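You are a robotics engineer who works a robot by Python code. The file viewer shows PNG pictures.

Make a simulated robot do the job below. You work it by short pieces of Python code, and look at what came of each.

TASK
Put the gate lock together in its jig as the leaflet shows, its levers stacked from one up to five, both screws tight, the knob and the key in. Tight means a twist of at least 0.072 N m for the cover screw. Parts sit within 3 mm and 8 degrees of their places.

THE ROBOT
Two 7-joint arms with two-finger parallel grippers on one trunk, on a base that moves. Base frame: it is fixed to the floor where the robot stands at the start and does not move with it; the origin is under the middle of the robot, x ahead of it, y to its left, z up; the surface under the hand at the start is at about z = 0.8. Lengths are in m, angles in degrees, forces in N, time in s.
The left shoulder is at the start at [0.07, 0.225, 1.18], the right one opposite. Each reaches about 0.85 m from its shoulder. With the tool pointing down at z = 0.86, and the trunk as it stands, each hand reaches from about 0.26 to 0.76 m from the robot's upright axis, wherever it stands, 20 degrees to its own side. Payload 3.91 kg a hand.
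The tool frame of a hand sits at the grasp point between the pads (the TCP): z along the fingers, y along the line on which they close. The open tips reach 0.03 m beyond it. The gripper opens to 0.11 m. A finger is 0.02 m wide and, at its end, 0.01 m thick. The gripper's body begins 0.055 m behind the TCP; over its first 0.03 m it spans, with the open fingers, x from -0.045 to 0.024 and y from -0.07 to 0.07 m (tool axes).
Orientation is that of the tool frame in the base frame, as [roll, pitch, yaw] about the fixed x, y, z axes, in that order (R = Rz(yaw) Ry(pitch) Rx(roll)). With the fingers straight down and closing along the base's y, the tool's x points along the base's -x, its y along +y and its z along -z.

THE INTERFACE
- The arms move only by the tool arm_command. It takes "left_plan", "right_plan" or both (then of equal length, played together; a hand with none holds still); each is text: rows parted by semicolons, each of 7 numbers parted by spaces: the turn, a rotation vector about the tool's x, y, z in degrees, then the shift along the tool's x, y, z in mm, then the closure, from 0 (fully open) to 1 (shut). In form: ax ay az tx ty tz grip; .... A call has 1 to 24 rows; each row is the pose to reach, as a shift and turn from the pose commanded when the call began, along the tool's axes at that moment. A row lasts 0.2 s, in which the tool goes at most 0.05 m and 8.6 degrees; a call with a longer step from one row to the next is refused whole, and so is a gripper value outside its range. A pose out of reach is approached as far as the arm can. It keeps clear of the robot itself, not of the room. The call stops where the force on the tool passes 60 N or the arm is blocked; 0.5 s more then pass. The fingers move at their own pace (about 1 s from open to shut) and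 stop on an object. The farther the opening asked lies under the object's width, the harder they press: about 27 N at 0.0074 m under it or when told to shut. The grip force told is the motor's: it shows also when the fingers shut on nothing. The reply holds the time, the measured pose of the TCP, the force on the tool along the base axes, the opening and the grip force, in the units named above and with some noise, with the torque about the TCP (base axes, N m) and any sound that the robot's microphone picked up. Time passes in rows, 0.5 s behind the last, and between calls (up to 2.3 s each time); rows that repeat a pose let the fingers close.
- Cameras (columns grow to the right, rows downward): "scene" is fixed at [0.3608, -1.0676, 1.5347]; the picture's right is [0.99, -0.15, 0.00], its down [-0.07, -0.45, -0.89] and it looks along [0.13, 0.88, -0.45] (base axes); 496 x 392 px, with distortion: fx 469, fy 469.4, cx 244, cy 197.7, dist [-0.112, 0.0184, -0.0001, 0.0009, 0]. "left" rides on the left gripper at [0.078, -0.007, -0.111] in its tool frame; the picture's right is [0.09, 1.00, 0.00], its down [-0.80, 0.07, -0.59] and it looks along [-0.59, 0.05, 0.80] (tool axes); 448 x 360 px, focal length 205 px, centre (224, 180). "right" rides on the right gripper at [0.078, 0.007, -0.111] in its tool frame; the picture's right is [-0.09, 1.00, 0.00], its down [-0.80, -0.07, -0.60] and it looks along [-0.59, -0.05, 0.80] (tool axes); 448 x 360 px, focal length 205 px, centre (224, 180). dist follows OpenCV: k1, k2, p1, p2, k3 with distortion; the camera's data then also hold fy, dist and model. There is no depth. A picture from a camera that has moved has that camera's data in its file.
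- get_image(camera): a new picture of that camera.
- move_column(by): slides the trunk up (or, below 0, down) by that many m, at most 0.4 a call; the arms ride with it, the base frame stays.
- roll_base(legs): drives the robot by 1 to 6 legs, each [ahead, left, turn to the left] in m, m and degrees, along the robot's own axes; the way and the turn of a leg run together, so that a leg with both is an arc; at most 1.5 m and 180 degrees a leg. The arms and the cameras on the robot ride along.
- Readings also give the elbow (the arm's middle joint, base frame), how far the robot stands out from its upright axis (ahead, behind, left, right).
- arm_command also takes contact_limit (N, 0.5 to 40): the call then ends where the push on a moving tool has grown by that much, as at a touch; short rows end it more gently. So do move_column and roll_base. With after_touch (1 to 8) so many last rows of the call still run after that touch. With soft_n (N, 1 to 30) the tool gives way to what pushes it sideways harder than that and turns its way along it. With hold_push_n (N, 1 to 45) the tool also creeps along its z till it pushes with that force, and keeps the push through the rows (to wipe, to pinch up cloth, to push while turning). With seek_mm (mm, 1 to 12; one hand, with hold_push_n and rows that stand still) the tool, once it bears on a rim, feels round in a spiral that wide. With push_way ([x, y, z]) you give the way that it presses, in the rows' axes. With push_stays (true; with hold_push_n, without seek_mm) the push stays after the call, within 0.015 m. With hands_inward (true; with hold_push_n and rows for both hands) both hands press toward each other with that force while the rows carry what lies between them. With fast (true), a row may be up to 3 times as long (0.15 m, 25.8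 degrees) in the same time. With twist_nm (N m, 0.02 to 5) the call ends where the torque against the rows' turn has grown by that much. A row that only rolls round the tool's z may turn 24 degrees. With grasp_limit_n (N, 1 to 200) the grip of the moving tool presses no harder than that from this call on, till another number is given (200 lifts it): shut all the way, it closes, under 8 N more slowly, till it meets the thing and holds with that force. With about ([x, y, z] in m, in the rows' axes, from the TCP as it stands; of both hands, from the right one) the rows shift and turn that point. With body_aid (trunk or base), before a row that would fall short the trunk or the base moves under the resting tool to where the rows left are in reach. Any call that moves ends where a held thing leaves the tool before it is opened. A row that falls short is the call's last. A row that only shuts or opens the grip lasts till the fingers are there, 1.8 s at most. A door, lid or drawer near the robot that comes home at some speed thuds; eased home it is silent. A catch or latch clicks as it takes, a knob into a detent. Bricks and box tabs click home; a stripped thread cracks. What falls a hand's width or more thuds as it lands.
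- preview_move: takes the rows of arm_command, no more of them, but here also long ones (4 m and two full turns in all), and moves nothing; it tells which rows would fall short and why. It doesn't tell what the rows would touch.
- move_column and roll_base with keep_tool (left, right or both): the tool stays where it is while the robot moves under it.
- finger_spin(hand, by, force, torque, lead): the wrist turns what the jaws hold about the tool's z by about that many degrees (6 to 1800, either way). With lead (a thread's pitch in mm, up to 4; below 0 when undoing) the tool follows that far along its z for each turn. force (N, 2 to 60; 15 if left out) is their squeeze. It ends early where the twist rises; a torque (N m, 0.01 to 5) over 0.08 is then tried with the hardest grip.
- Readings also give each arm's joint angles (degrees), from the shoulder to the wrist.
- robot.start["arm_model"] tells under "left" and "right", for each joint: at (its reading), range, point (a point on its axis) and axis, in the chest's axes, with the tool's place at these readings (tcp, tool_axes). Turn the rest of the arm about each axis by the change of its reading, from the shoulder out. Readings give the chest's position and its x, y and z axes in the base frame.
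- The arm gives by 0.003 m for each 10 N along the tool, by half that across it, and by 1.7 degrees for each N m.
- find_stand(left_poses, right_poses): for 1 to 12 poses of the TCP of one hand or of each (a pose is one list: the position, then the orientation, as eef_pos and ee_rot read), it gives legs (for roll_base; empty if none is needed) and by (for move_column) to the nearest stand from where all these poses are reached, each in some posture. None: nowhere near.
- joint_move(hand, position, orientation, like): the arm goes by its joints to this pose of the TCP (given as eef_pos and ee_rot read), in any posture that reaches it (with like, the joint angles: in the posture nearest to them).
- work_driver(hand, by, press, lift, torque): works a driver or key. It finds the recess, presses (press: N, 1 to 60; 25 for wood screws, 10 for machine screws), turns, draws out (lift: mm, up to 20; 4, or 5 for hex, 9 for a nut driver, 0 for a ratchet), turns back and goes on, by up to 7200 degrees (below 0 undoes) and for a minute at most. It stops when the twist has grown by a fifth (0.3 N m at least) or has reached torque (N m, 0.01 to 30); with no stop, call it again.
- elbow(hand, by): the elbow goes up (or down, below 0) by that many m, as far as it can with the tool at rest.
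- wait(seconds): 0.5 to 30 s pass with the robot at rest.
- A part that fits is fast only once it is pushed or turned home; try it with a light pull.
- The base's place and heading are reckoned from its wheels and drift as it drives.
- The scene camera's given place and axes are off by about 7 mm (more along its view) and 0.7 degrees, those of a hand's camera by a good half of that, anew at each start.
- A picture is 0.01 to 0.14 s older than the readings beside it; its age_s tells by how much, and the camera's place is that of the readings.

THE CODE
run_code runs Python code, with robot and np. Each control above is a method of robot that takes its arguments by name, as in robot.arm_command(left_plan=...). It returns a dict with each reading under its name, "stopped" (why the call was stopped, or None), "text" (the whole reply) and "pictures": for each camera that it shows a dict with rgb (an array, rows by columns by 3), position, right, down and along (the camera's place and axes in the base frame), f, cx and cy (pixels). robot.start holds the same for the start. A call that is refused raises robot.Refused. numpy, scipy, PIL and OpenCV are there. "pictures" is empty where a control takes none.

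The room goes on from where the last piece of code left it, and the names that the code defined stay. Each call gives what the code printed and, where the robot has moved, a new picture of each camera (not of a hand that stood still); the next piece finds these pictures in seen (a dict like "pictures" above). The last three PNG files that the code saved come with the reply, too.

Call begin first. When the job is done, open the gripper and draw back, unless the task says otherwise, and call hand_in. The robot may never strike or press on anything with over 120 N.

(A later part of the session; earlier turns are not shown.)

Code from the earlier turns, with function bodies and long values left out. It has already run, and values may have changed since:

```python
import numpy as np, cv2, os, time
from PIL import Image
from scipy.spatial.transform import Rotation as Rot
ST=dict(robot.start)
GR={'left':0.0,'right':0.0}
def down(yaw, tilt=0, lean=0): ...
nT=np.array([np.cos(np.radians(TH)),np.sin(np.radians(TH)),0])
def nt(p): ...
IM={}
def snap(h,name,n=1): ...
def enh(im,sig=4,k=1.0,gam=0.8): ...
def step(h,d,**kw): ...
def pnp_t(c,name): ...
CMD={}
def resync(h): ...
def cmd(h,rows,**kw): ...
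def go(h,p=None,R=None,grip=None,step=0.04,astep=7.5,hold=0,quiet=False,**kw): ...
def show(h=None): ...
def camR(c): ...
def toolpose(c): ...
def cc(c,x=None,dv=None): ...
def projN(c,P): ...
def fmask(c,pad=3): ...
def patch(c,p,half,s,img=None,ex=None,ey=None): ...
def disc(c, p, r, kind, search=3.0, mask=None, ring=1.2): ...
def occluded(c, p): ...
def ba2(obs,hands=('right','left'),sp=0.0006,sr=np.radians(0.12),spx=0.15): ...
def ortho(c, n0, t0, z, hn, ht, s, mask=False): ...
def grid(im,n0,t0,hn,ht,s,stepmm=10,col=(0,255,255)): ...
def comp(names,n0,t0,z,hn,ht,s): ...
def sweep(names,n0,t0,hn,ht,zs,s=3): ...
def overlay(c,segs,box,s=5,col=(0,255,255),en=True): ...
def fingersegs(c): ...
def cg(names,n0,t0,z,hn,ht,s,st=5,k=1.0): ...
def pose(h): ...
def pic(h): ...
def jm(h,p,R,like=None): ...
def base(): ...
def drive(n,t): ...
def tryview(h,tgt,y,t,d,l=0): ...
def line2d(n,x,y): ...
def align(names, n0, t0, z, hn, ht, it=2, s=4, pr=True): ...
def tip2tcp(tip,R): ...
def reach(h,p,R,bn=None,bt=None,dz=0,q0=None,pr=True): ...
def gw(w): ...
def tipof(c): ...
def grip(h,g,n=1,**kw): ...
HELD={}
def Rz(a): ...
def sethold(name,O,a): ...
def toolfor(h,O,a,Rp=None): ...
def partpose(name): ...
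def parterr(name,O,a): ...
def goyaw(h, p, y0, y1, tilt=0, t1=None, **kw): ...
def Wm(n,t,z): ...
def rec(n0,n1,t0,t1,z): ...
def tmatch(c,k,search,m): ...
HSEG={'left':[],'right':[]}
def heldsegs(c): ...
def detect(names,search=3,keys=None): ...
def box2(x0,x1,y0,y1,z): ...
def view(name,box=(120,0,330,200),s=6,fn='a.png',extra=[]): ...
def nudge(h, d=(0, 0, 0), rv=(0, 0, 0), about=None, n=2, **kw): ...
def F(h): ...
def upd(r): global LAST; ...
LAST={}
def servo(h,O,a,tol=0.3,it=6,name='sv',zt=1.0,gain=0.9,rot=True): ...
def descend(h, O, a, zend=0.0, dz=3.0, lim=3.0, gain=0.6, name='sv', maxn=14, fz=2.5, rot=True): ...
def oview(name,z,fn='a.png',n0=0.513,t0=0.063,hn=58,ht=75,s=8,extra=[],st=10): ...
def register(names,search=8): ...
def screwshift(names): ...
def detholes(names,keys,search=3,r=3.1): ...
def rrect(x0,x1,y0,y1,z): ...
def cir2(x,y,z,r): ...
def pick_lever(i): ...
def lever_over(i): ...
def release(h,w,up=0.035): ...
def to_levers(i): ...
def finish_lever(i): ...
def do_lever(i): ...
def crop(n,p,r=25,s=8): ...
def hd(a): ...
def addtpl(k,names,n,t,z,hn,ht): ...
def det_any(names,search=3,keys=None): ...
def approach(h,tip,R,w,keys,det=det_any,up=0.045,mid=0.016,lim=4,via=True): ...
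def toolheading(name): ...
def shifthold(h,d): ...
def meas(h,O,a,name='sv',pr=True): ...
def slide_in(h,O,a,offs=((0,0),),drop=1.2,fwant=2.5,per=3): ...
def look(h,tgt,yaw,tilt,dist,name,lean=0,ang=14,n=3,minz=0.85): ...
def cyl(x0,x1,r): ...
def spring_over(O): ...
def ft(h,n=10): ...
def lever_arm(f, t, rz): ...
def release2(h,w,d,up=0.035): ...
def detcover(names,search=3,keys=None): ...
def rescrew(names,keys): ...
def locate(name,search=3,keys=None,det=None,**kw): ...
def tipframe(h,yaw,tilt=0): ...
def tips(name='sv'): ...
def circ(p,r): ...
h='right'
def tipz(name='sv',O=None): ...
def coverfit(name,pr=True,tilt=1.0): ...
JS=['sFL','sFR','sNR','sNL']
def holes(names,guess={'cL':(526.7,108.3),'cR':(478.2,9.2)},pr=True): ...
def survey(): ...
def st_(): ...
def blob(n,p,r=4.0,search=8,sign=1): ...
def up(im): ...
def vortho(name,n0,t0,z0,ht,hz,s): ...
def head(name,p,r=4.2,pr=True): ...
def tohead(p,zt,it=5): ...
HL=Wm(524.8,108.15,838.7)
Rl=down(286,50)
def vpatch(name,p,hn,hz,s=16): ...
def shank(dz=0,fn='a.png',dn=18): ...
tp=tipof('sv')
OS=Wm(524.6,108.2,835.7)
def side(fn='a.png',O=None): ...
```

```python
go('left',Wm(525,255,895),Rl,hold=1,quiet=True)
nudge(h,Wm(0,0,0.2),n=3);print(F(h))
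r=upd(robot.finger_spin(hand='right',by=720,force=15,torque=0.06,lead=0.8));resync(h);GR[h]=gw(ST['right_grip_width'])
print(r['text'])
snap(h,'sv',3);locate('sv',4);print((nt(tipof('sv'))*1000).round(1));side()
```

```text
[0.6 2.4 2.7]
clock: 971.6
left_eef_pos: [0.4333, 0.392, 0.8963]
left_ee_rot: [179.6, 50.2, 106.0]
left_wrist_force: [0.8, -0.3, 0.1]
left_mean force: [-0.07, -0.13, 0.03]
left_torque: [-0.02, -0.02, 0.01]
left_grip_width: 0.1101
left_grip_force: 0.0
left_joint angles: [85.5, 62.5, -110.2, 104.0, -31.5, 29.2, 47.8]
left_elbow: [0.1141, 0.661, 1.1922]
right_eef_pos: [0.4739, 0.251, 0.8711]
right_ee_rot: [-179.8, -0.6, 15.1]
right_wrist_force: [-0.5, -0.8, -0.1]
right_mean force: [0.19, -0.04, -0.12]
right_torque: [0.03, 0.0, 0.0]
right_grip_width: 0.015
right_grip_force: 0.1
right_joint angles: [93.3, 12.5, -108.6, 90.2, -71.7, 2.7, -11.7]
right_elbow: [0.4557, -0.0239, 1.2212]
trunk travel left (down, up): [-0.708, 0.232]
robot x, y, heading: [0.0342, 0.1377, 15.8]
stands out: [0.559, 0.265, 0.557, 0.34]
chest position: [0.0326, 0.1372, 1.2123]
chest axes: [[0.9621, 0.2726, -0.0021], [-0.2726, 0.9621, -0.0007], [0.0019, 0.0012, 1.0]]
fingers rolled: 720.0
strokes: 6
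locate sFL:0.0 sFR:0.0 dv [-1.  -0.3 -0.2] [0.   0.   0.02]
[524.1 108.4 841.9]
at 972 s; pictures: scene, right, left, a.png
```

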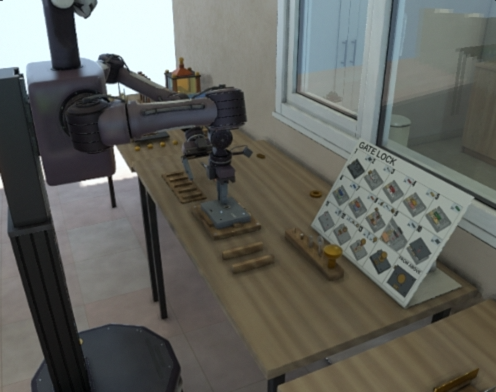

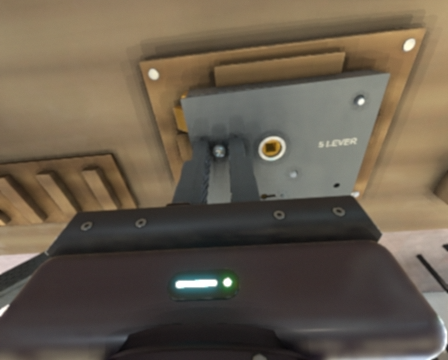

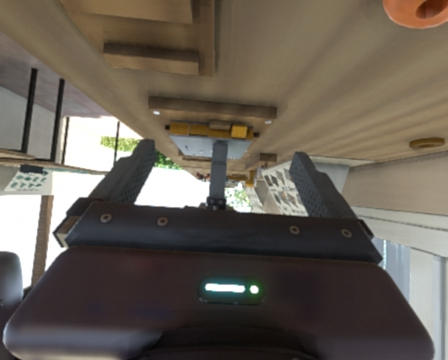

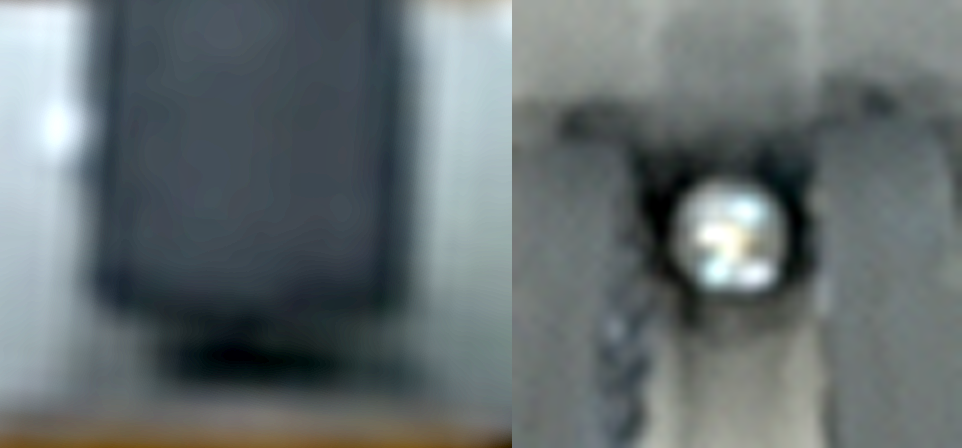

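```python
def touchz(p,z0,zmin,step=0.5,thr=1.3):
    # closed fingers come down on p; gives the vision tip z at the touch
    R=CMD[h][1];go(h,tip2tcp([p[0],p[1],z0/1000],R),None,hold=2,quiet=True,step=0.01,contact_limit=4)
    for i in range(30):
        snap(h,'sv',2);c=locate('sv',4,pr=False);z=tipof(c)[2]*1000
        if F(h)[2]>thr or z<zmin: break
        nudge(h,Wm(0,0,-step),n=4)
    zs=[]
    for i in range(3):
        upd(robot.wait(seconds=0.5));snap(h,'sv',2);zs.append(tipof(locate('sv',4,pr=False))[2]*1000)
    print('touch z %.2f'%np.mean(zs),'F',F(h));nudge(h,Wm(0,0,5),n=2);return np.mean(zs)
nudge(h,Wm(0,0,12),n=2,step=0.006)
snap('left','l1',4);locate('l1',5,JS,pr=False);uv=vpatch('l1',HL+[0,0,0.005],16,14)
Image.fromarray(enh(cv2.remap(IM['l1']['rgb'],uv[...,0],uv[...,1],cv2.INTER_CUBIC),12,0.7)).save('a.png')
grip(h,gw(0.001),3)
zh=touchz(HL,850,840)
go(h,tip2tcp(HL+Wm(-22,0,12),down(196)),down(196),quiet=True)
zc=touchz(HL+Wm(-22,0,0),844,838)
print(zh-zc)
```

```text
right nt [0.5247 0.1064 0.8831] yaw 195.1 z [ 0.005  0.003 -1.   ] F [-0.4  1.1 -0.4] T [0.0, -0.02, 0.01] w 0.0004 gf 16.4 q [  96   12 -109   91  -72    5  -10] | stop None
touch z 844.36 F [0.4 1.2 2.8]
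touch z 838.88 F [ 0.7 -0.1  0.8]
5.472135560657762
at 1005 s; pictures: scene, right, a.png
```

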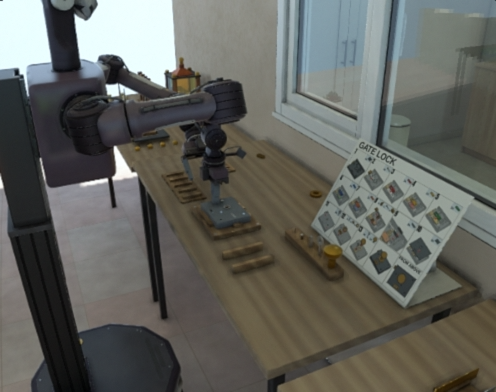

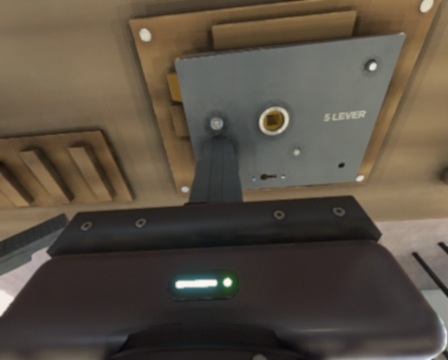

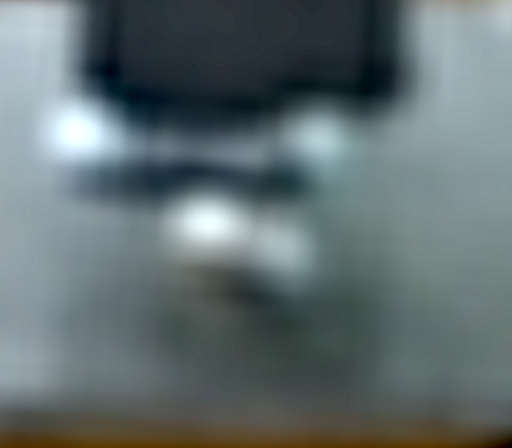

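```python
def touchlog(z0=None,fmax=4,step=0.5,n=16):
    out=[]
    for i in range(n):
        snap(h,'sv',2);c=locate('sv',4,pr=False);z=tipof(c)[2]*1000
        out.append((round(z,1),round(pose(h)[0][2]*1000-30,1),round(CMD[h][0][2]*1000-30,1),float(F(h)[2])))
        if F(h)[2]>fmax: break
        nudge(h,Wm(0,0,-step),n=4)
    print([tuple(float(x) for x in o) for o in out])
nudge(h,Wm(0,0,-1.5),n=3)
touchlog()
nudge(h,Wm(0,0,6),n=2)
grip(h,gw(0.015),2)
nudge(h,Wm(0,0,-2),n=3)
touchlog()
nudge(h,Wm(0,0,15),n=2)
```

```text
[(840.6, 839.7, 841.0, 0.2), (840.7, 839.8, 840.5, 0.1), (840.7, 839.8, 840.0, 0.2), (839.7, 839.0, 839.5, -0.5), (839.7, 839.1, 839.0, 0.0), (839.7, 839.1, 838.5, -0.1), (838.7, 838.6, 838.0, -0.1), (838.9, 838.7, 837.5, -0.3), (838.8, 838.5, 837.0, 2.2), (838.8, 838.5, 836.5, 2.8), (838.7, 838.5, 836.0, 5.4)]
right nt [0.5026 0.1104 0.8709] yaw 196.1 z [-0.003  0.007 -1.   ] F [-0.1 -0.1  0. ] T [0.0, 0.01, 0.03] w 0.0151 gf 0.0 q [  97   12 -112   96  -68    5   -7] | stop None
[(840.8, 840.7, 840.0, -0.2), (840.1, 839.3, 839.5, 0.2), (840.3, 839.7, 839.0, -0.4), (840.2, 839.7, 838.5, -0.1), (839.0, 838.2, 838.0, -0.1), (838.9, 838.0, 837.5, 1.5), (838.6, 838.0, 837.0, 3.4), (838.7, 838.0, 836.5, 5.3)]
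at 1024 s; pictures: scene, right
```

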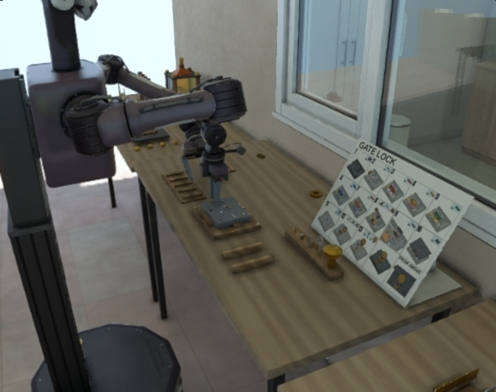

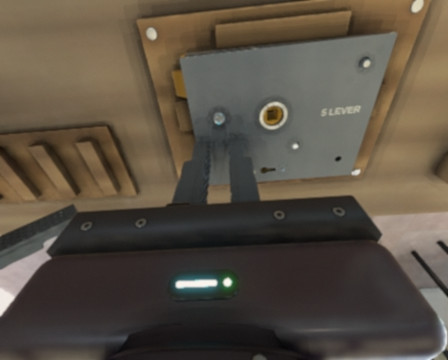

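```python
R=down(196);S2=Wm(654.5,-167.8,836.5)
go(h,CMD[h][0]+[0,0,0.03],R,quiet=True)
go(h,tip2tcp(S2+[0,0,0.045],R),R,grip=gw(0.018),quiet=True)
go(h,tip2tcp(S2+[0,0,0.013],R),R,hold=2,step=0.01);snap(h,'p1',3)
q=head('p1',S2);c=cc('p1');im0=overlay(c,[circ(q,4.5)],(185,105,255,175),9)
q=tohead(q,835.4,it=4)
print((nt(q-tipof('p1'))*1000).round(1),pose(h)[0][2])
snap(h,'p2',3)
Image.fromarray(np.hstack([im0,overlay('p2',[],(185,115,255,185),9)])).save('a.png')
```

```text
right nt [ 0.6536 -0.1667  0.8799] yaw 196.1 z [ 0.002  0.002 -1.   ] F [ 1.2  0.7 -0.2] T [0.02, 0.04, -0.01] w 0.0178 gf 0.2 q [ 101   33 -126   68  -65   19  -53] | stop None
head [ 653.4 -168.4  836.5] dia 9.0
 err [  1.2  -2.  -14.5] [ 0.   0.4 -0.2]
 err [-0.3 -1.  -0.4] [0.2 0.3 0. ]
 err [ 0.1 -0.8 -0.4] [-0.1  0.1 -0.5]
 err [0.8 0.9 0.4] [-0.1  0.3 -0.1]
[0.8 0.9 1.5] 0.8648
at 1032 s; pictures: scene, right, a.png
```

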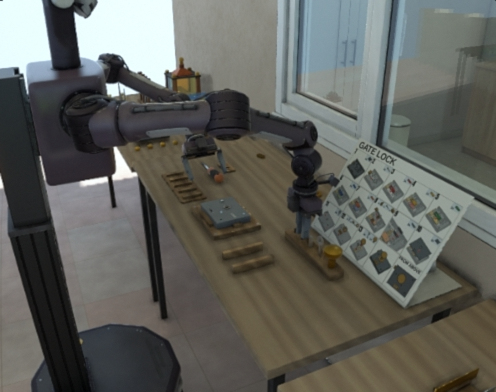

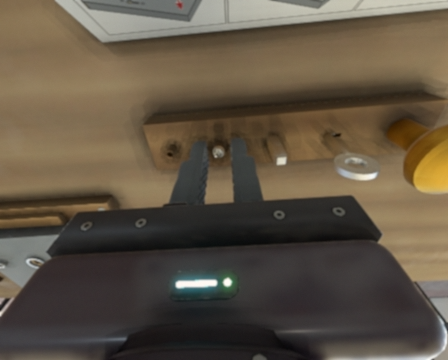

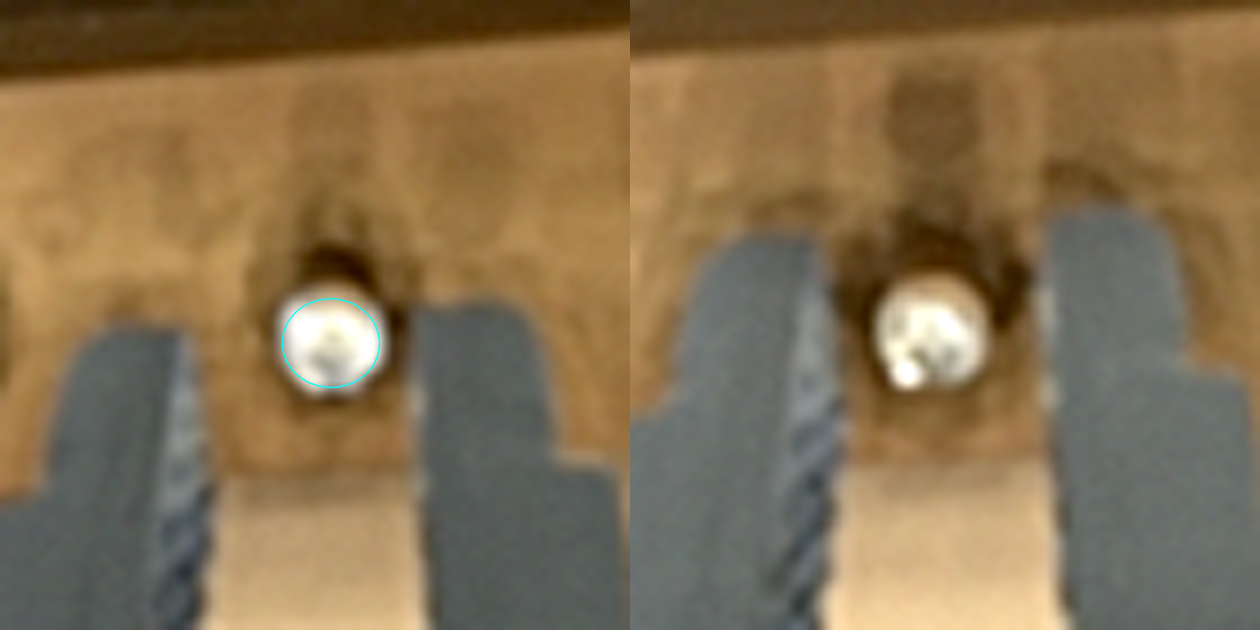

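```python
grip(h,1.0,3,grasp_limit_n=14)
for i in range(3):
    r=nudge(h,Wm(0,0,2),n=3);print(F(h),ST['right_grip_width'])
    assert F(h)[2]>-3
snap(h,'p3',3)
nudge(h,Wm(0,0,12),n=2,step=0.004,contact_limit=4)
HR=Wm(478.2,7.9,838.7)
go(h,CMD[h][0]+[0,0,0.025],R,quiet=True)
go(h,tip2tcp(HR+[0,0,0.04],R),R,quiet=True,step=0.03)
go(h,tip2tcp(HR+[0,0,0.022],R),R,hold=2,step=0.01)
pl=Wm(478,115,892);b=reach('left',pl,Rl,q0=[79,57,-86,111,-53,17])
go('left',Wm(478,220,895),Rl,quiet=True)
go('left',pl,Rl,hold=2,step=0.02,contact_limit=6)
shank(0,'a.png',dn=-18);shank(10,'b.png',dn=-18)
Image.fromarray(overlay('sv',[circ(HR,2.4),[tipof('sv'),tipof('sv')-[0,0,0.0117]]],(195,105,245,170),12)).save('c.png')
print(holes(['sv'],{'cR':(478.2,7.9)}))
```

```text
right nt [ 0.6548 -0.1689  0.8661] yaw 196.1 z [-0.  0. -1.] F [-0.2 -0.3  0.9] T [-0.02, 0.0, 0.01] w 0.0083 gf 17.0 q [  99   32 -126   67  -64   19  -54] | stop None
[ 0.2  0.1 -0. ] 0.0083
[ 0.8  0.3 -0.3] 0.0083
[ 1.9  0.8 -0.3] 0.0083
right nt [0.477  0.0079 0.8921] yaw 196.1 z [-0.002  0.002 -1.   ] F [ 0.6  0.3 -0.5] T [0.0, -0.01, -0.02] w 0.0083 gf 17.6 q [ 102   32 -114  113  -70    2  -11] | stop None
   left err 0 margin 33 [ 52.  48. -72. 111. -47.   4.  50.]
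left nt [0.4808 0.1163 0.8933] yaw 286.0 z [ 0.005 -0.769 -0.639] F [-0.6 -0.2 -0.3] T [0.02, 0.02, -0.01] w 0.1101 gf 0.0 q [  80   48 -107  112  -26   10   60] | stop None
tip [475.8  12.5 862.5] axis [-0.001  0.003 -1.   ]
tip [475.3  11.9 872.9] axis [-0.001  0.002 -1.   ]
cR [478.13   7.63] off [ 0.45 -0.48] sd [0. 0.] 1
{'cR': array([478.1301,   7.6267])}
at 1050 s; pictures: scene, right, left, a.png, b.png, c.png
```

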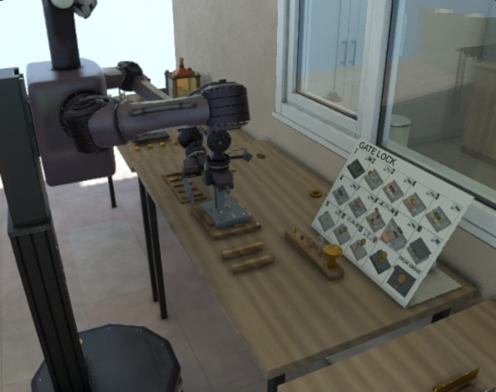

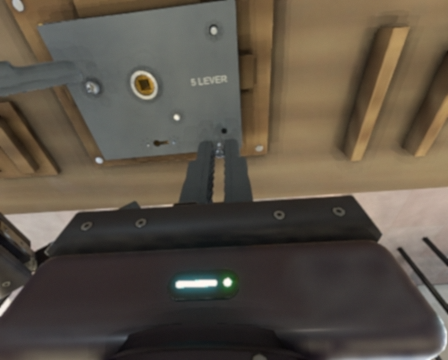

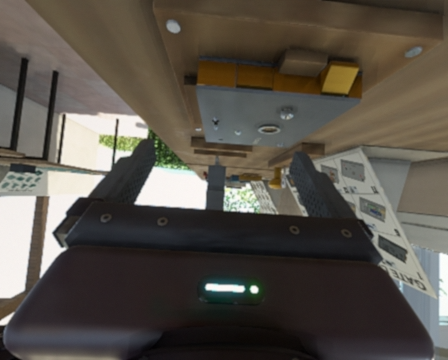

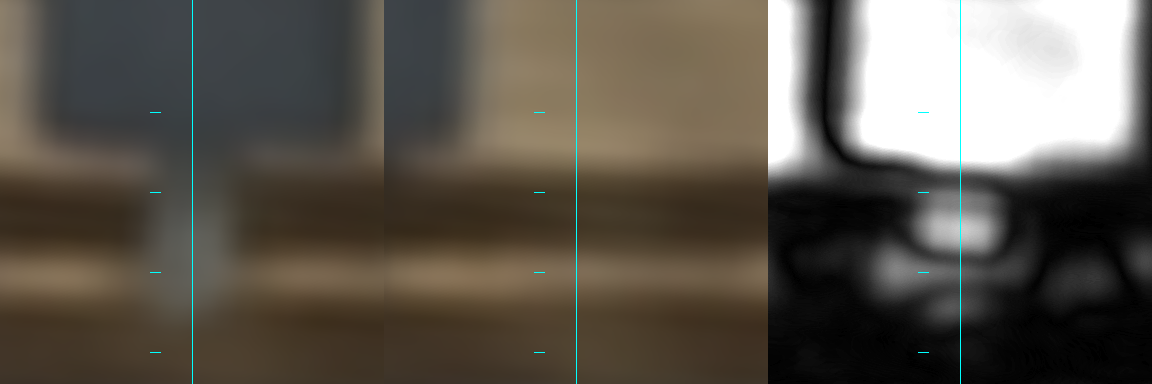

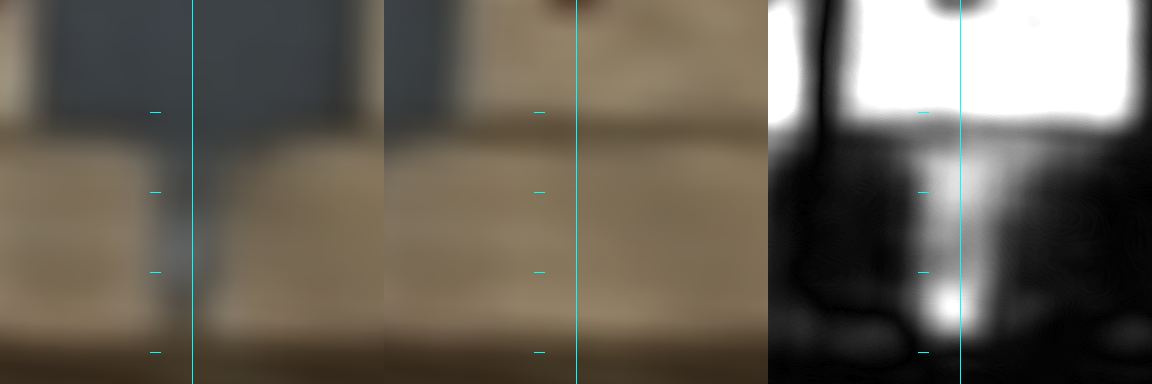

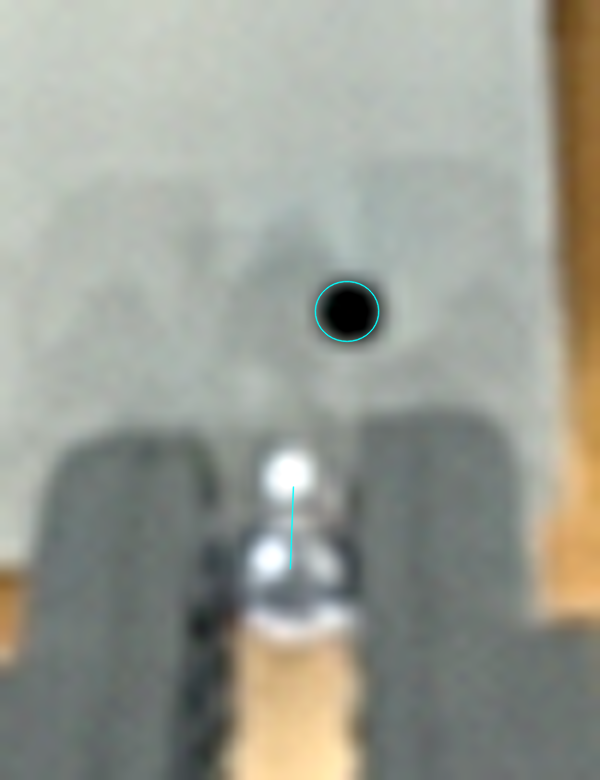

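```python
tp=tipof('sv');sethold('sv',tp+Wm(-0.8,0.3,-12.5),0)
OS=Wm(478.1,7.8,835.7)
en=servo(h,OS+[0,0,0.006],0,tol=0.3,it=5,rot=False,gain=0.7)
HL0=HL;side(O=HR+[0,0,0.005])
snap('left','l1',6);locate('l1',5,JS);uv=vpatch('l1',HR+[0,0,0.005],12,12)
a=enh(cv2.remap(IM['l1']['rgb'],uv[...,0],uv[...,1],cv2.INTER_CUBIC),12,0.7).copy();cv2.line(a,(192,0),(192,384),(0,255,255),1)
Image.fromarray(a).resize((768,768)).save('b.png')
```

```text
held at [-0.8 -0.3 42.5]
locate sNL:0.1 dv [-0.4  1.8  0.3] [0.01 0.01 0.  ]
 err [  3.56  -4.36 -18.74] rot [ 0.  0. -0.] F [-0.5  0.1 -0.6]
 err [-0.45  0.35 -1.09] rot [ 0.03  0.03 -0.05] F [-1.3  0.3  0.5]
 err [ 0.25 -0.41  0.98] rot [ 0.01  0.02 -0.07] F [ 0.3 -0.1  0. ]
 err [-1.16  0.45 -0.34] rot [-0.03  0.09 -0.01] F [0.3 0.2 0. ]
 err [-0.97  0.77 -0.22] rot [-0.03  0.08 -0.  ] F [0.  1.1 0.7]
locate sFL:0.3 sNR:0.2 sNL:0.3 dv [ 0.5  0.4 -0.1] [ 0.01 -0.06 -0.1 ]
at 1053 s; pictures: scene, right, a.png, b.png
```

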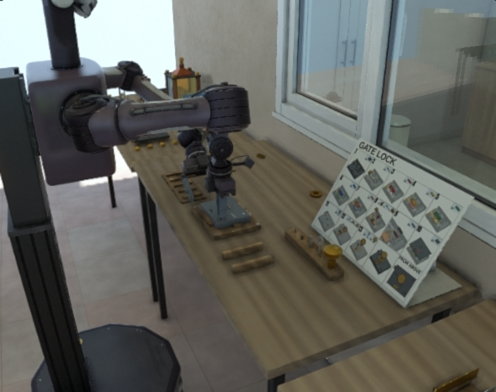

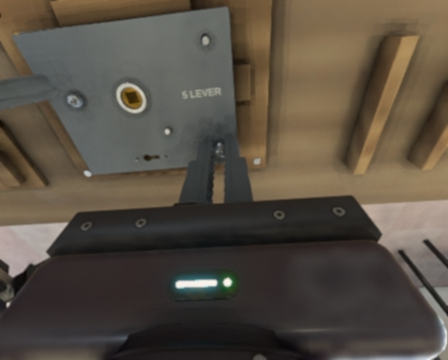

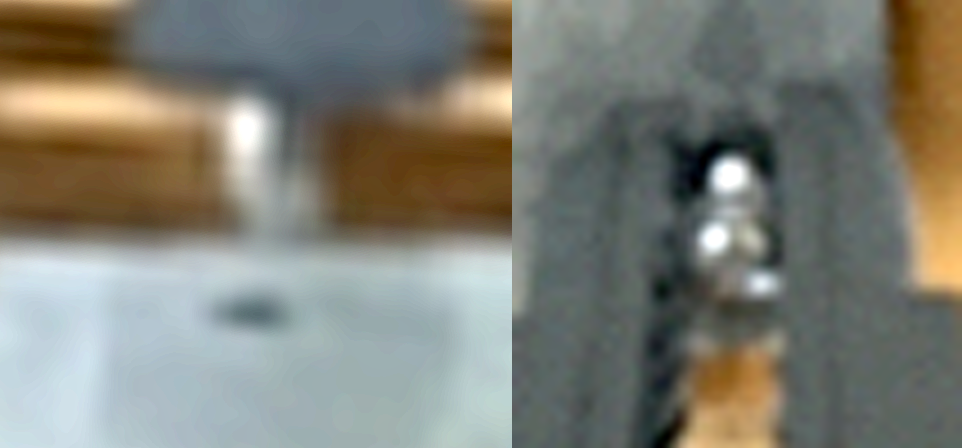

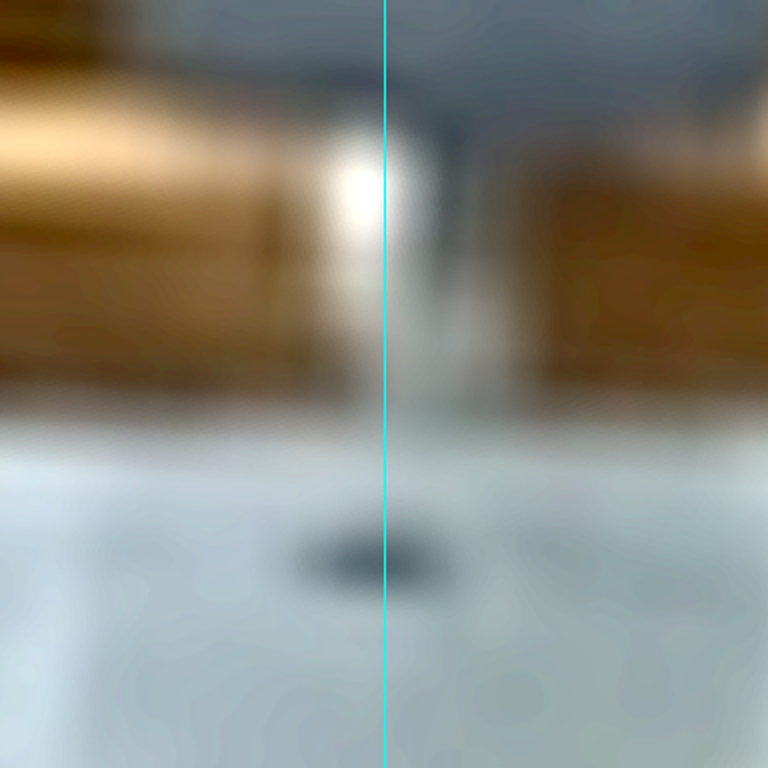

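```python
OS=Wm(477.8,7.85,835.7)
for i in range(5):
    en=meas(h,OS,0)
    if np.abs(en[:2]).max()<0.3: break
    nudge(h,Wm(en[0]*0.7,en[1]*0.7,0),n=4)
en=descend(h,OS,0,zend=-5.5,dz=0.9,lim=2.5,gain=0.5,fz=1.8,rot=False,maxn=16)
print((nt(tipof('sv'))*1000).round(1))
side(O=HR+[0,0,0.005])
```

```text
left 6.2 err [-1.31  0.81] rot [-0.   0.1 -0. ] F [0.  1.1 0.7] T [-0.02 -0.    0.03] 
 left 4.8 err [-0.32  0.18] rot [-0.   0.  -0.1] F [-0.2  0.2  0.1] T [0.02 0.05 0.  ] 
 left 4.8 err [-0.28  0.19] rot [-0.   0.  -0.1] F [-0.1  0.   0.1] T [ 0.01 -0.    0.02] 
 left 4.8 err [-0.3   0.16] rot [-0.04  0.03 -0.07] F [-0.1  0.   0.1] T [ 0.01 -0.    0.02] 
 left 4.8 err [-0.34  0.2 ] rot [-0.04  0.03 -0.06] F [ 0.2 -0.4  0.3] T [-0.03 -0.01  0.04] 
 left 4.8 err [-0.32  0.23] rot [-0.04  0.03 -0.06] F [-0.  -0.3  0.1] T [ 0.01  0.01 -0.03] 
 left 4.0 err [-0.04 -0.18] rot [-0.05  0.03 -0.07] F [-0.2  0.1  0.1] T [ 0.   -0.02 -0.01] 
 left 2.4 err [ 0.37 -0.18] rot [ 0.01 -0.01  0.01] F [-0.   0.6  0.4] T [ 0.02 -0.02  0.03] 
 left 0.9 err [-0.36 -0.82] rot [-0.01  0.05 -0.05] F [ 0.8  0.3 -0.1] T [ 0.01 -0.02  0.02] 
no marks
 left -1.1 err [-0.14  2.28] rot [-0.01  0.06 -0.04] F [ 0.1  0.4 -0. ] T [-0.02  0.02  0.04] 
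 left -0.5 err [ 0.54 -1.42] rot [-0.02  0.06 -0.03] F [-0.1  0.1 -0.1] T [0.02 0.02 0.  ] 
 left -0.2 err [-0.41 -0.62] rot [-0.   -0.12 -0.02] F [-1.6  0.5  1.5] T [-0.01  0.09  0.  ] 
 left -1.4 err [-0.08 -1.3 ] rot [ 0.04 -0.02 -0.07] F [-1.3 -0.7  0.1] T [-0.06  0.04 -0.02] 
 left -2.2 err [ 0.31 -0.63] rot [-0.15 -0.05 -0.08] F [-0.8  1.4  0.1] T [0.07 0.02 0.01] 
 left -2.7 err [ 0.49 -0.63] rot [-0.28 -0.1  -0.  ] F [-1.5  2.   0.8] T [0.06 0.04 0.  ] 
 left -2.9 err [ 0.54 -0.47] rot [-0.31 -0.11  0.01] F [0.3 0.1 0.6] T [-0.    0.03  0.03] stopped in row 2 (right hand): the force on the tool changed by as much as was asked; the commanded pose now lies on the row's line, as far along as the tool got
[478.1   8.  845.3]
at 1064 s; pictures: scene, right, a.png
```

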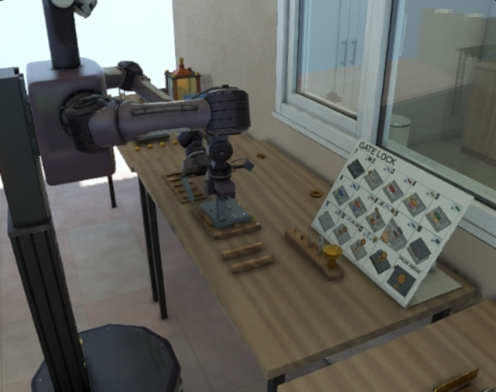

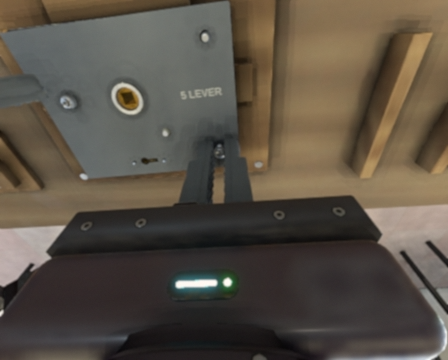

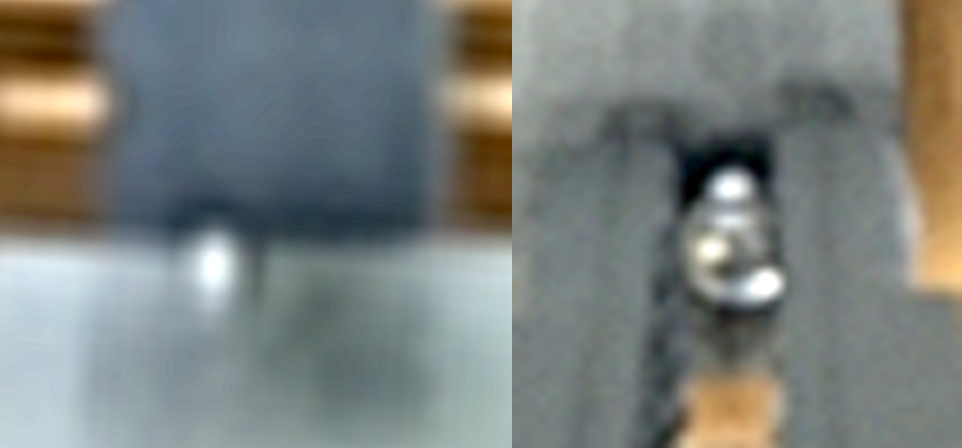

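```python
for i in range(10):
    f=F(h);nudge(h,Wm(np.clip(0.1*f[0],-0.3,0.3),np.clip(0.1*f[1],-0.3,0.3),-0.4),n=4)
    snap(h,'sv',2);c=locate('sv',5,pr=False);print((nt(tipof(c))*1000).round(1),round(pose(h)[0][2]*1000-30,1),F(h))
    if F(h)[2]>2.5: break
side(O=HR+[0,0,0.005])
```

```text
[478.6   8.2 844.5] 843.5 [-0.3  0.4 -0.1]
[478.8   8.6 844.6] 843.5 [-2.4  0.6 -0.1]
[478.3   8.5 843.6] 841.9 [-1.3 -0.7 -0.4]
[478.3   8.5 843.6] 841.9 [-1.4 -1.4 -1.1]
[477.7   9.2 843. ] 841.9 [ 0.3 -0.4  2.5]
[478.2   8.8 843.2] 841.9 [-1.   1.5  2.8]
at 1069 s; pictures: scene, a.png
```

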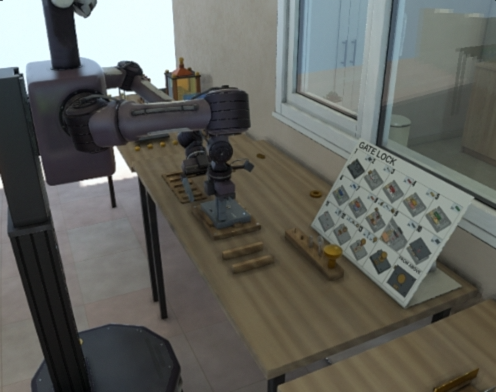

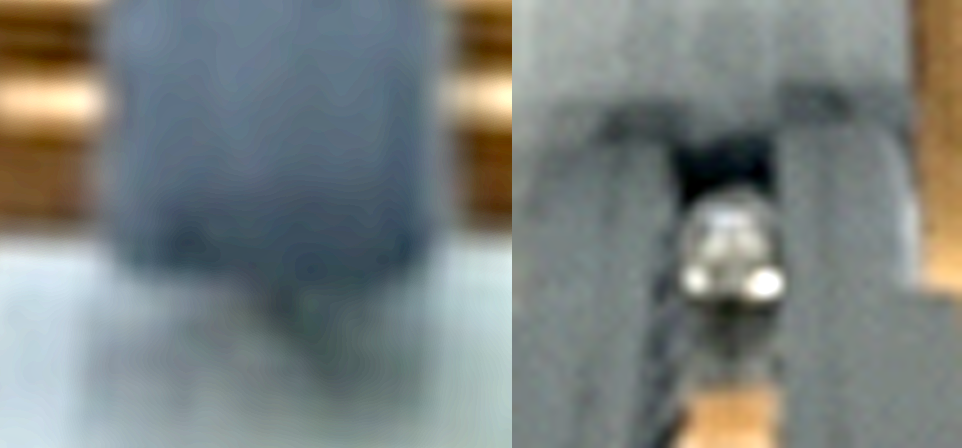

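```python
go('left',Wm(478,200,900),Rl,hold=1,quiet=True)
upd(robot.wait(seconds=0.5));print(F(h))
def spin(by,**kw):
    r=upd(robot.finger_spin(hand='right',by=by,**kw));resync(h);GR[h]=gw(ST['right_grip_width'])
    print([l for l in r['text'].split('\n') if not l.startswith(('left_','chest','robot x','stands','trunk','right_elbow'))],r['stopped'])
    snap(h,'sv',3);locate('sv',5);print((nt(tipof('sv'))*1000).round(1));return r
r=spin(1080,force=15,torque=0.06,lead=0.8)
side(O=HR+[0,0,0.005])
```

```text
[-0.7  1.9  2.8]
['clock: 1134.8', 'right_eef_pos: [0.4578, 0.1395, 0.8715]', 'right_ee_rot: [-179.9, -0.2, 14.6]', 'right_wrist_force: [-0.1, -0.4, 1.1]', 'right_mean force: [0.3, 0.33, -0.16]', 'right_torque: [0.04, -0.01, -0.01]', 'right_grip_width: 0.0158', 'right_grip_force: 0.0', 'right_joint angles: [85.2, 35.1, -99.3, 109.0, -79.6, -7.9, -15.3]', 'fingers rolled: 1080.0', 'strokes: 8'] None
locate sNL:0.1 dv [-0.1  2.4  0.4] [ 0.01  0.01 -0.01]
[477.6   8.3 842. ]
at 1135 s; pictures: scene, right, left, a.png
```

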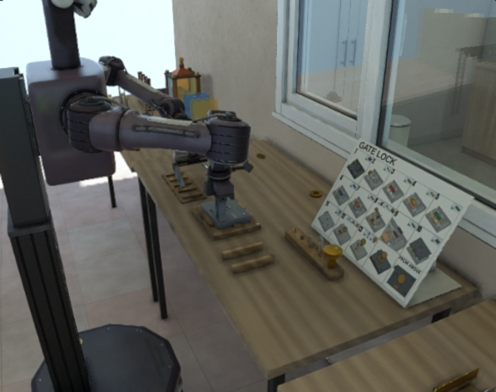

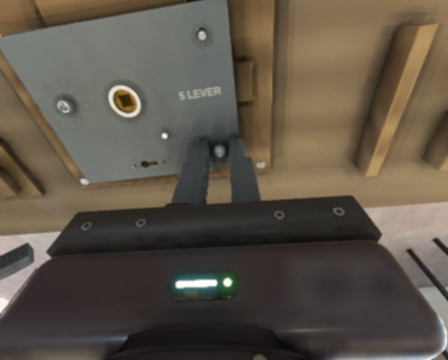

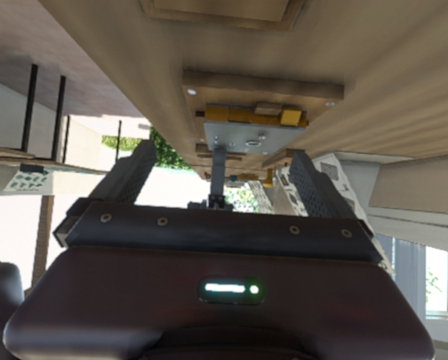

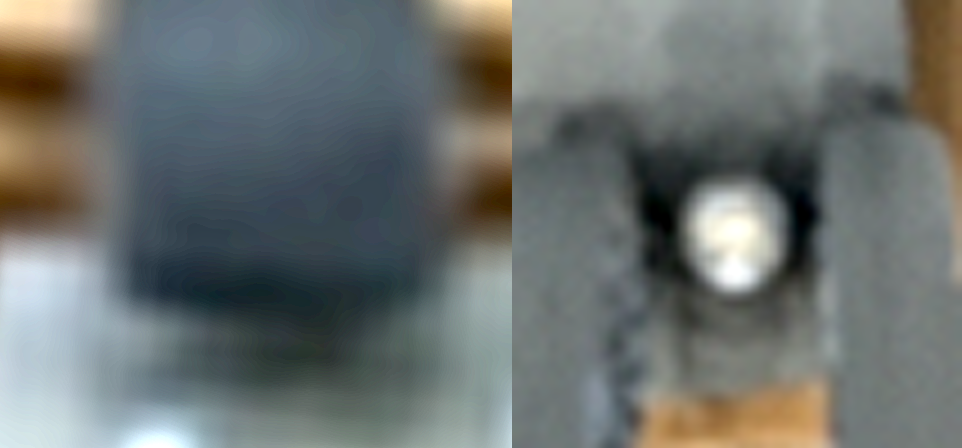

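```python
HR=Wm(477.7,8.0,838.7);HL=Wm(525.0,108.2,838.7)
def headtop(p):
    nudge(h,Wm(0,0,8),n=2,step=0.006);grip(h,gw(0.001),3)
    go(h,tip2tcp([p[0],p[1],0.848],down(196)),down(196),quiet=True,hold=1)
    go(h,tip2tcp([p[0],p[1],0.8452],down(196)),down(196),quiet=True,hold=2,contact_limit=3)
    touchlog(fmax=2.5);nudge(h,Wm(0,0,4),n=2)
headtop(HR)
```

```text
right nt [0.4771 0.0061 0.8791] yaw 194.6 z [ 0.005  0.005 -1.   ] F [0.3 0.7 1.3] T [0.01, -0.01, 0.01] w 0.0001 gf 9.2 q [  88   35 -101  110  -78   -6  -14] | stop None
[(845.6, 845.4, 845.2, 0.2), (844.6, 843.5, 844.7, 0.7), (843.7, 842.6, 844.2, 0.3), (844.2, 843.6, 843.7, -0.3), (843.9, 843.2, 843.2, 1.2), (843.7, 842.8, 842.7, 2.7)]
at 1144 s; pictures: scene, right
```

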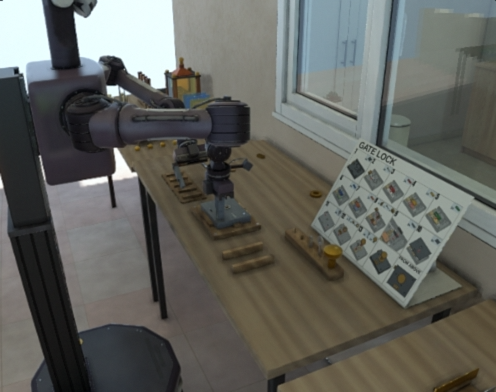

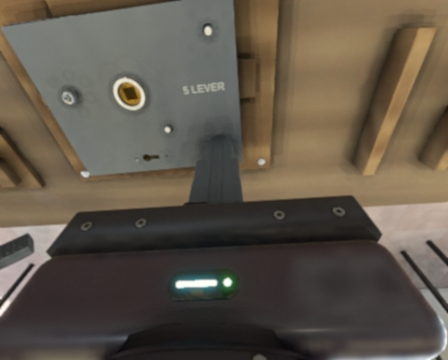

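```python
def onhead(p,zt=840.8):
    grip(h,gw(0.016),2);HELD.pop(h,None)
    for j in range(7):
        snap(h,'sv',2);c=locate('sv',5,pr=False);e=np.array([p[0],p[1],zt/1000])-tipof(c)
        print(' err',(nt(e)*1000).round(1),F(h))
        if j and np.abs(nt(e)).max()<0.0004: break
        rv=(down(196)*Rot.from_matrix(c['M']).inv()).as_rotvec(degrees=True)
        nudge(h,e*(1 if j==0 else 0.7),rv*0.7*(j<3),tipof(c),n=4,step=0.004)
    print('head',(nt(head('sv',np.array([p[0],p[1],0.8422]),pr=False)-tipof(c))*1000).round(1))
onhead(HR)
r=spin(900,force=20,torque=0.06,lead=0.5)
side(O=HR+[0,0,0.005])
```

```text
right nt [0.4756 0.0062 0.8761] yaw 195.9 z [-0.002  0.003 -1.   ] F [-0.2  0.4  0.8] T [0.01, 0.03, -0.01] w 0.016 gf 0.0 q [  94   34 -109  111  -73   -3  -14] | stop None
 err [ 2.  -1.9 -6.2] [-0.1  0.1  0.1]
 err [ 0.6 -1.8  1.4] [-0.1 -0.4 -0.1]
 err [-0.2 -0.7  0.6] [-0.1 -0.1  0.2]
 err [-0.4  0.2 -0.1] [ 0.  -0.1 -0.2]
 err [ 0.1  0.4 -0.7] [-0.4  0.2 -0.1]
 err [ 0.1  0.3 -0.6] [-0.1  0.1  0. ]
 err [ 1.2 -0.9  0.5] [ 0.3 -0.2 -0. ]
head [ 1.6 -0.1  1.9]
['clock: 1185.4', 'right_eef_pos: [0.4571, 0.1388, 0.8693]', 'right_ee_rot: [179.4, 0.7, 23.0]', 'right_wrist_force: [-0.1, -0.1, 0.9]', 'right_mean force: [0.19, -0.69, -0.09]', 'right_torque: [0.0, 0.0, 0.04]', 'right_grip_width: 0.0146', 'right_grip_force: 0.1', 'right_joint angles: [84.6, 34.3, -98.9, 107.9, -80.7, -7.6, -23.8]', 'fingers rolled: 392.0', 'strokes: 5', 'stopped: the twist at the wrist rose to the torque asked for'] the twist at the wrist rose to the torque asked for
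locate sNL:0.1 dv [-0.5  3.   0.5] [ 0.01  0.01 -0.  ]
[477.    8.7 841. ]
at 1185 s; pictures: scene, right, a.png
```

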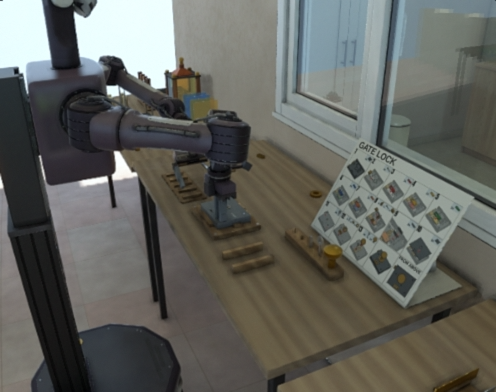

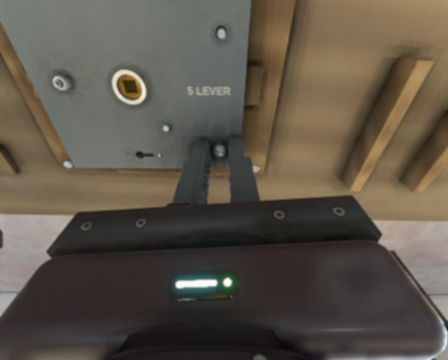

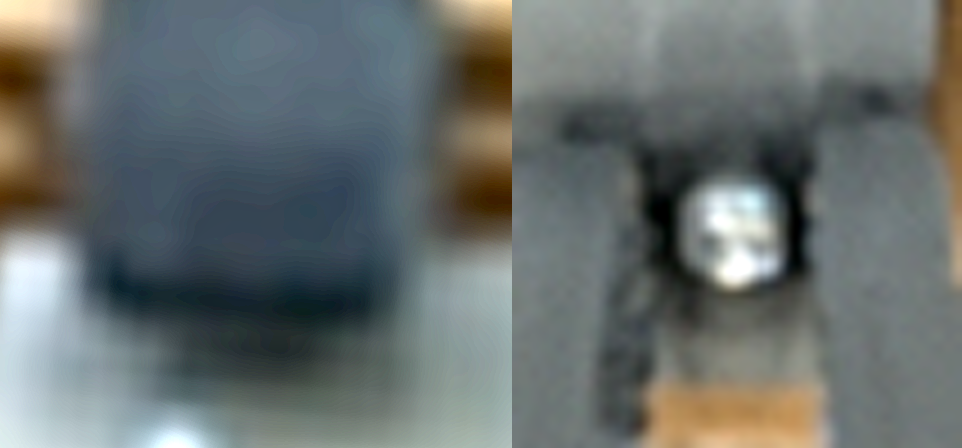

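```python
nudge(h,Wm(0,0,15),n=1,step=0.008)
go('left',Wm(515,265,900),Rl,hold=1,quiet=True)
go(h,tip2tcp(HL+[0,0,0.018],down(196)),down(196),quiet=True,hold=1)
onhead(HL,841.3)
r=spin(1200,force=20,torque=0.06,lead=0.5)
```

```text
right nt [0.5283 0.1085 0.887 ] yaw 196.1 z [ 0.005 -0.002 -1.   ] F [-0.2  1.1 -0.7] T [0.0, 0.02, -0.01] w 0.0154 gf 0.1 q [  97   12 -111   90  -71    6  -12] | stop None
 err [ -2.   -0.5 -16.4] [-0.2 -0.1  0.2]
 err [ 2.7 -0.6 -1. ] [ 0.   0.2 -0.2]
 err [ 0.7  0.3 -0.1] [ 0.  -0.1 -0. ]
 err [-0.2 -0.   0.1] [-0.2 -0.1  0.2]
head [-0.7 -0.6  1. ]
['clock: 1266.1', 'right_eef_pos: [0.473, 0.2518, 0.8692]', 'right_ee_rot: [-179.9, 0.3, 30.5]', 'right_wrist_force: [-0.1, 0.4, 0.1]', 'right_mean force: [0.23, 0.09, -0.13]', 'right_torque: [-0.02, -0.02, -0.01]', 'right_grip_width: 0.0156', 'right_grip_force: 0.0', 'right_joint angles: [91.0, 12.1, -107.2, 88.1, -73.1, 1.7, -28.6]', 'fingers rolled: 935.0', 'strokes: 9', 'stopped: the twist at the wrist rose to the torque asked for'] the twist at the wrist rose to the torque asked for
locate sFL:0.0 sFR:0.0 dv [ 0.3 -1.5  0.2] [-0.   -0.    0.01]
[524.1 108.4 840.2]
at 1266 s; pictures: scene, right, left
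```

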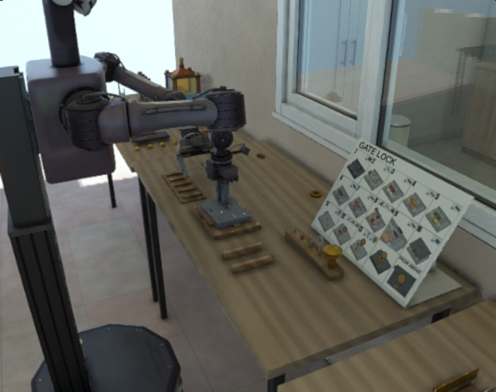

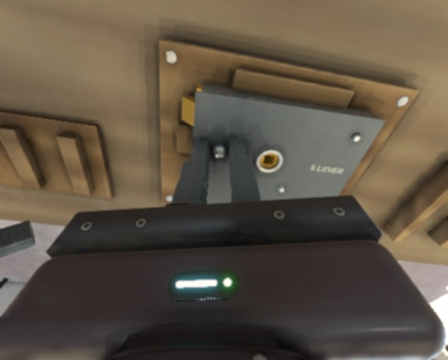

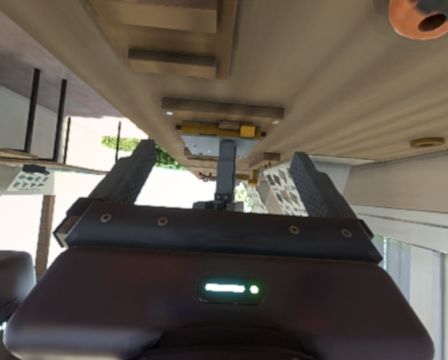

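```python
def tighten(goal=0.11,step=4,maxn=25,nav=8):
    f0,t0_=ft(h,16);print('base',f0.round(2),t0_.round(3))
    grip(h,1.0,3,grasp_limit_n=200)
    f,t=ft(h,nav);print('grip',f.round(2),(t-t0_).round(3))
    nudge(h,Wm(*np.clip(f*[0.15,0.15,0.3],-0.8,0.8)),n=3)
    tot=0
    for i in range(maxn):
        nudge(h,(0,0,0),(0,0,-step),n=3);tot+=step
        f,t=ft(h,nav);tz=(t-t0_)[2]
        snd=[l for l in LAST['text'].split('\n') if 'sound' in l or 'heard' in l]
        print(tot,'twist %.3f'%tz,'F',f.round(1),'w',ST['right_grip_width'],snd)
        if abs(tz)>goal-0.008:
            f,t=ft(h,16);tz=(t-t0_)[2];print('  again %.3f'%tz)
            if abs(tz)>goal-0.008: break
        if np.abs(f).max()>2.5: nudge(h,Wm(*np.clip(f*[0.1,0.1,0.2],-0.6,0.6)),n=2)
    return tz
onhead(HL,839.9)
tighten(maxn=12)
```

```text
right nt [0.5248 0.109  0.8692] yaw 210.5 z [-0.006  0.    -1.   ] F [0.1 0.4 0.1] T [0.0, -0.01, -0.05] w 0.0156 gf 0.0 q [  91   12 -107   88  -73    2  -29] | stop None
 err [ 0.8 -0.2 -0.3] [ 0.1 -0.1  0.1]
 err [-0.6 -0.7 -0.1] [-0.3  0.2  0.2]
 err [ 0.8  0.8 -0.2] [-0.2 -0.1  0. ]
 err [-0.1  0.1 -0.3] [-0.2 -0.1  0.1]
head [ 0.6 -0.2  2. ]
base [-0.02 -0.01 -0.05] [ 0.    -0.003 -0.006]
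right nt [0.5248 0.1075 0.8687] yaw 196.4 z [ 0.002  0.005 -1.   ] F [ 0.7  1.8 -0.4] T [0.04, -0.01, -0.02] w 0.0075 gf 26.6 q [  93   12 -109   89  -71    3  -14] | stop None
grip [ 0.16  1.77 -0.04] [ 0.054 -0.008  0.015]
4 twist 0.014 F [-1.6  0.7 -0. ] w 0.0075 []
8 twist 0.005 F [-1.   0.7 -0. ] w 0.0076 []
12 twist 0.004 F [ 1.  -0.4  0. ] w 0.0079 []
16 twist 0.014 F [-1.8  0.8  0. ] w 0.0079 []
20 twist 0.013 F [ 1.3 -0.5  0. ] w 0.0079 []
24 twist 0.031 F [ 0.  -2.6  0.3] w 0.0074 []
28 twist 0.000 F [ 0.3 -2.9  0.1] w 0.0074 []
32 twist -0.009 F [-0.1 -2.9  0. ] w 0.0074 []
36 twist 0.006 F [-2.9  1.3 -0.2] w 0.0073 []
40 twist 0.035 F [-0.6  2.6  2.1] w 0.0074 []
44 twist 0.004 F [ 1.2 -0.4  2.7] w 0.0075 []
48 twist 0.035 F [-0.  -2.9  0.1] w 0.0075 []
at 1345 s; pictures: scene, right
```

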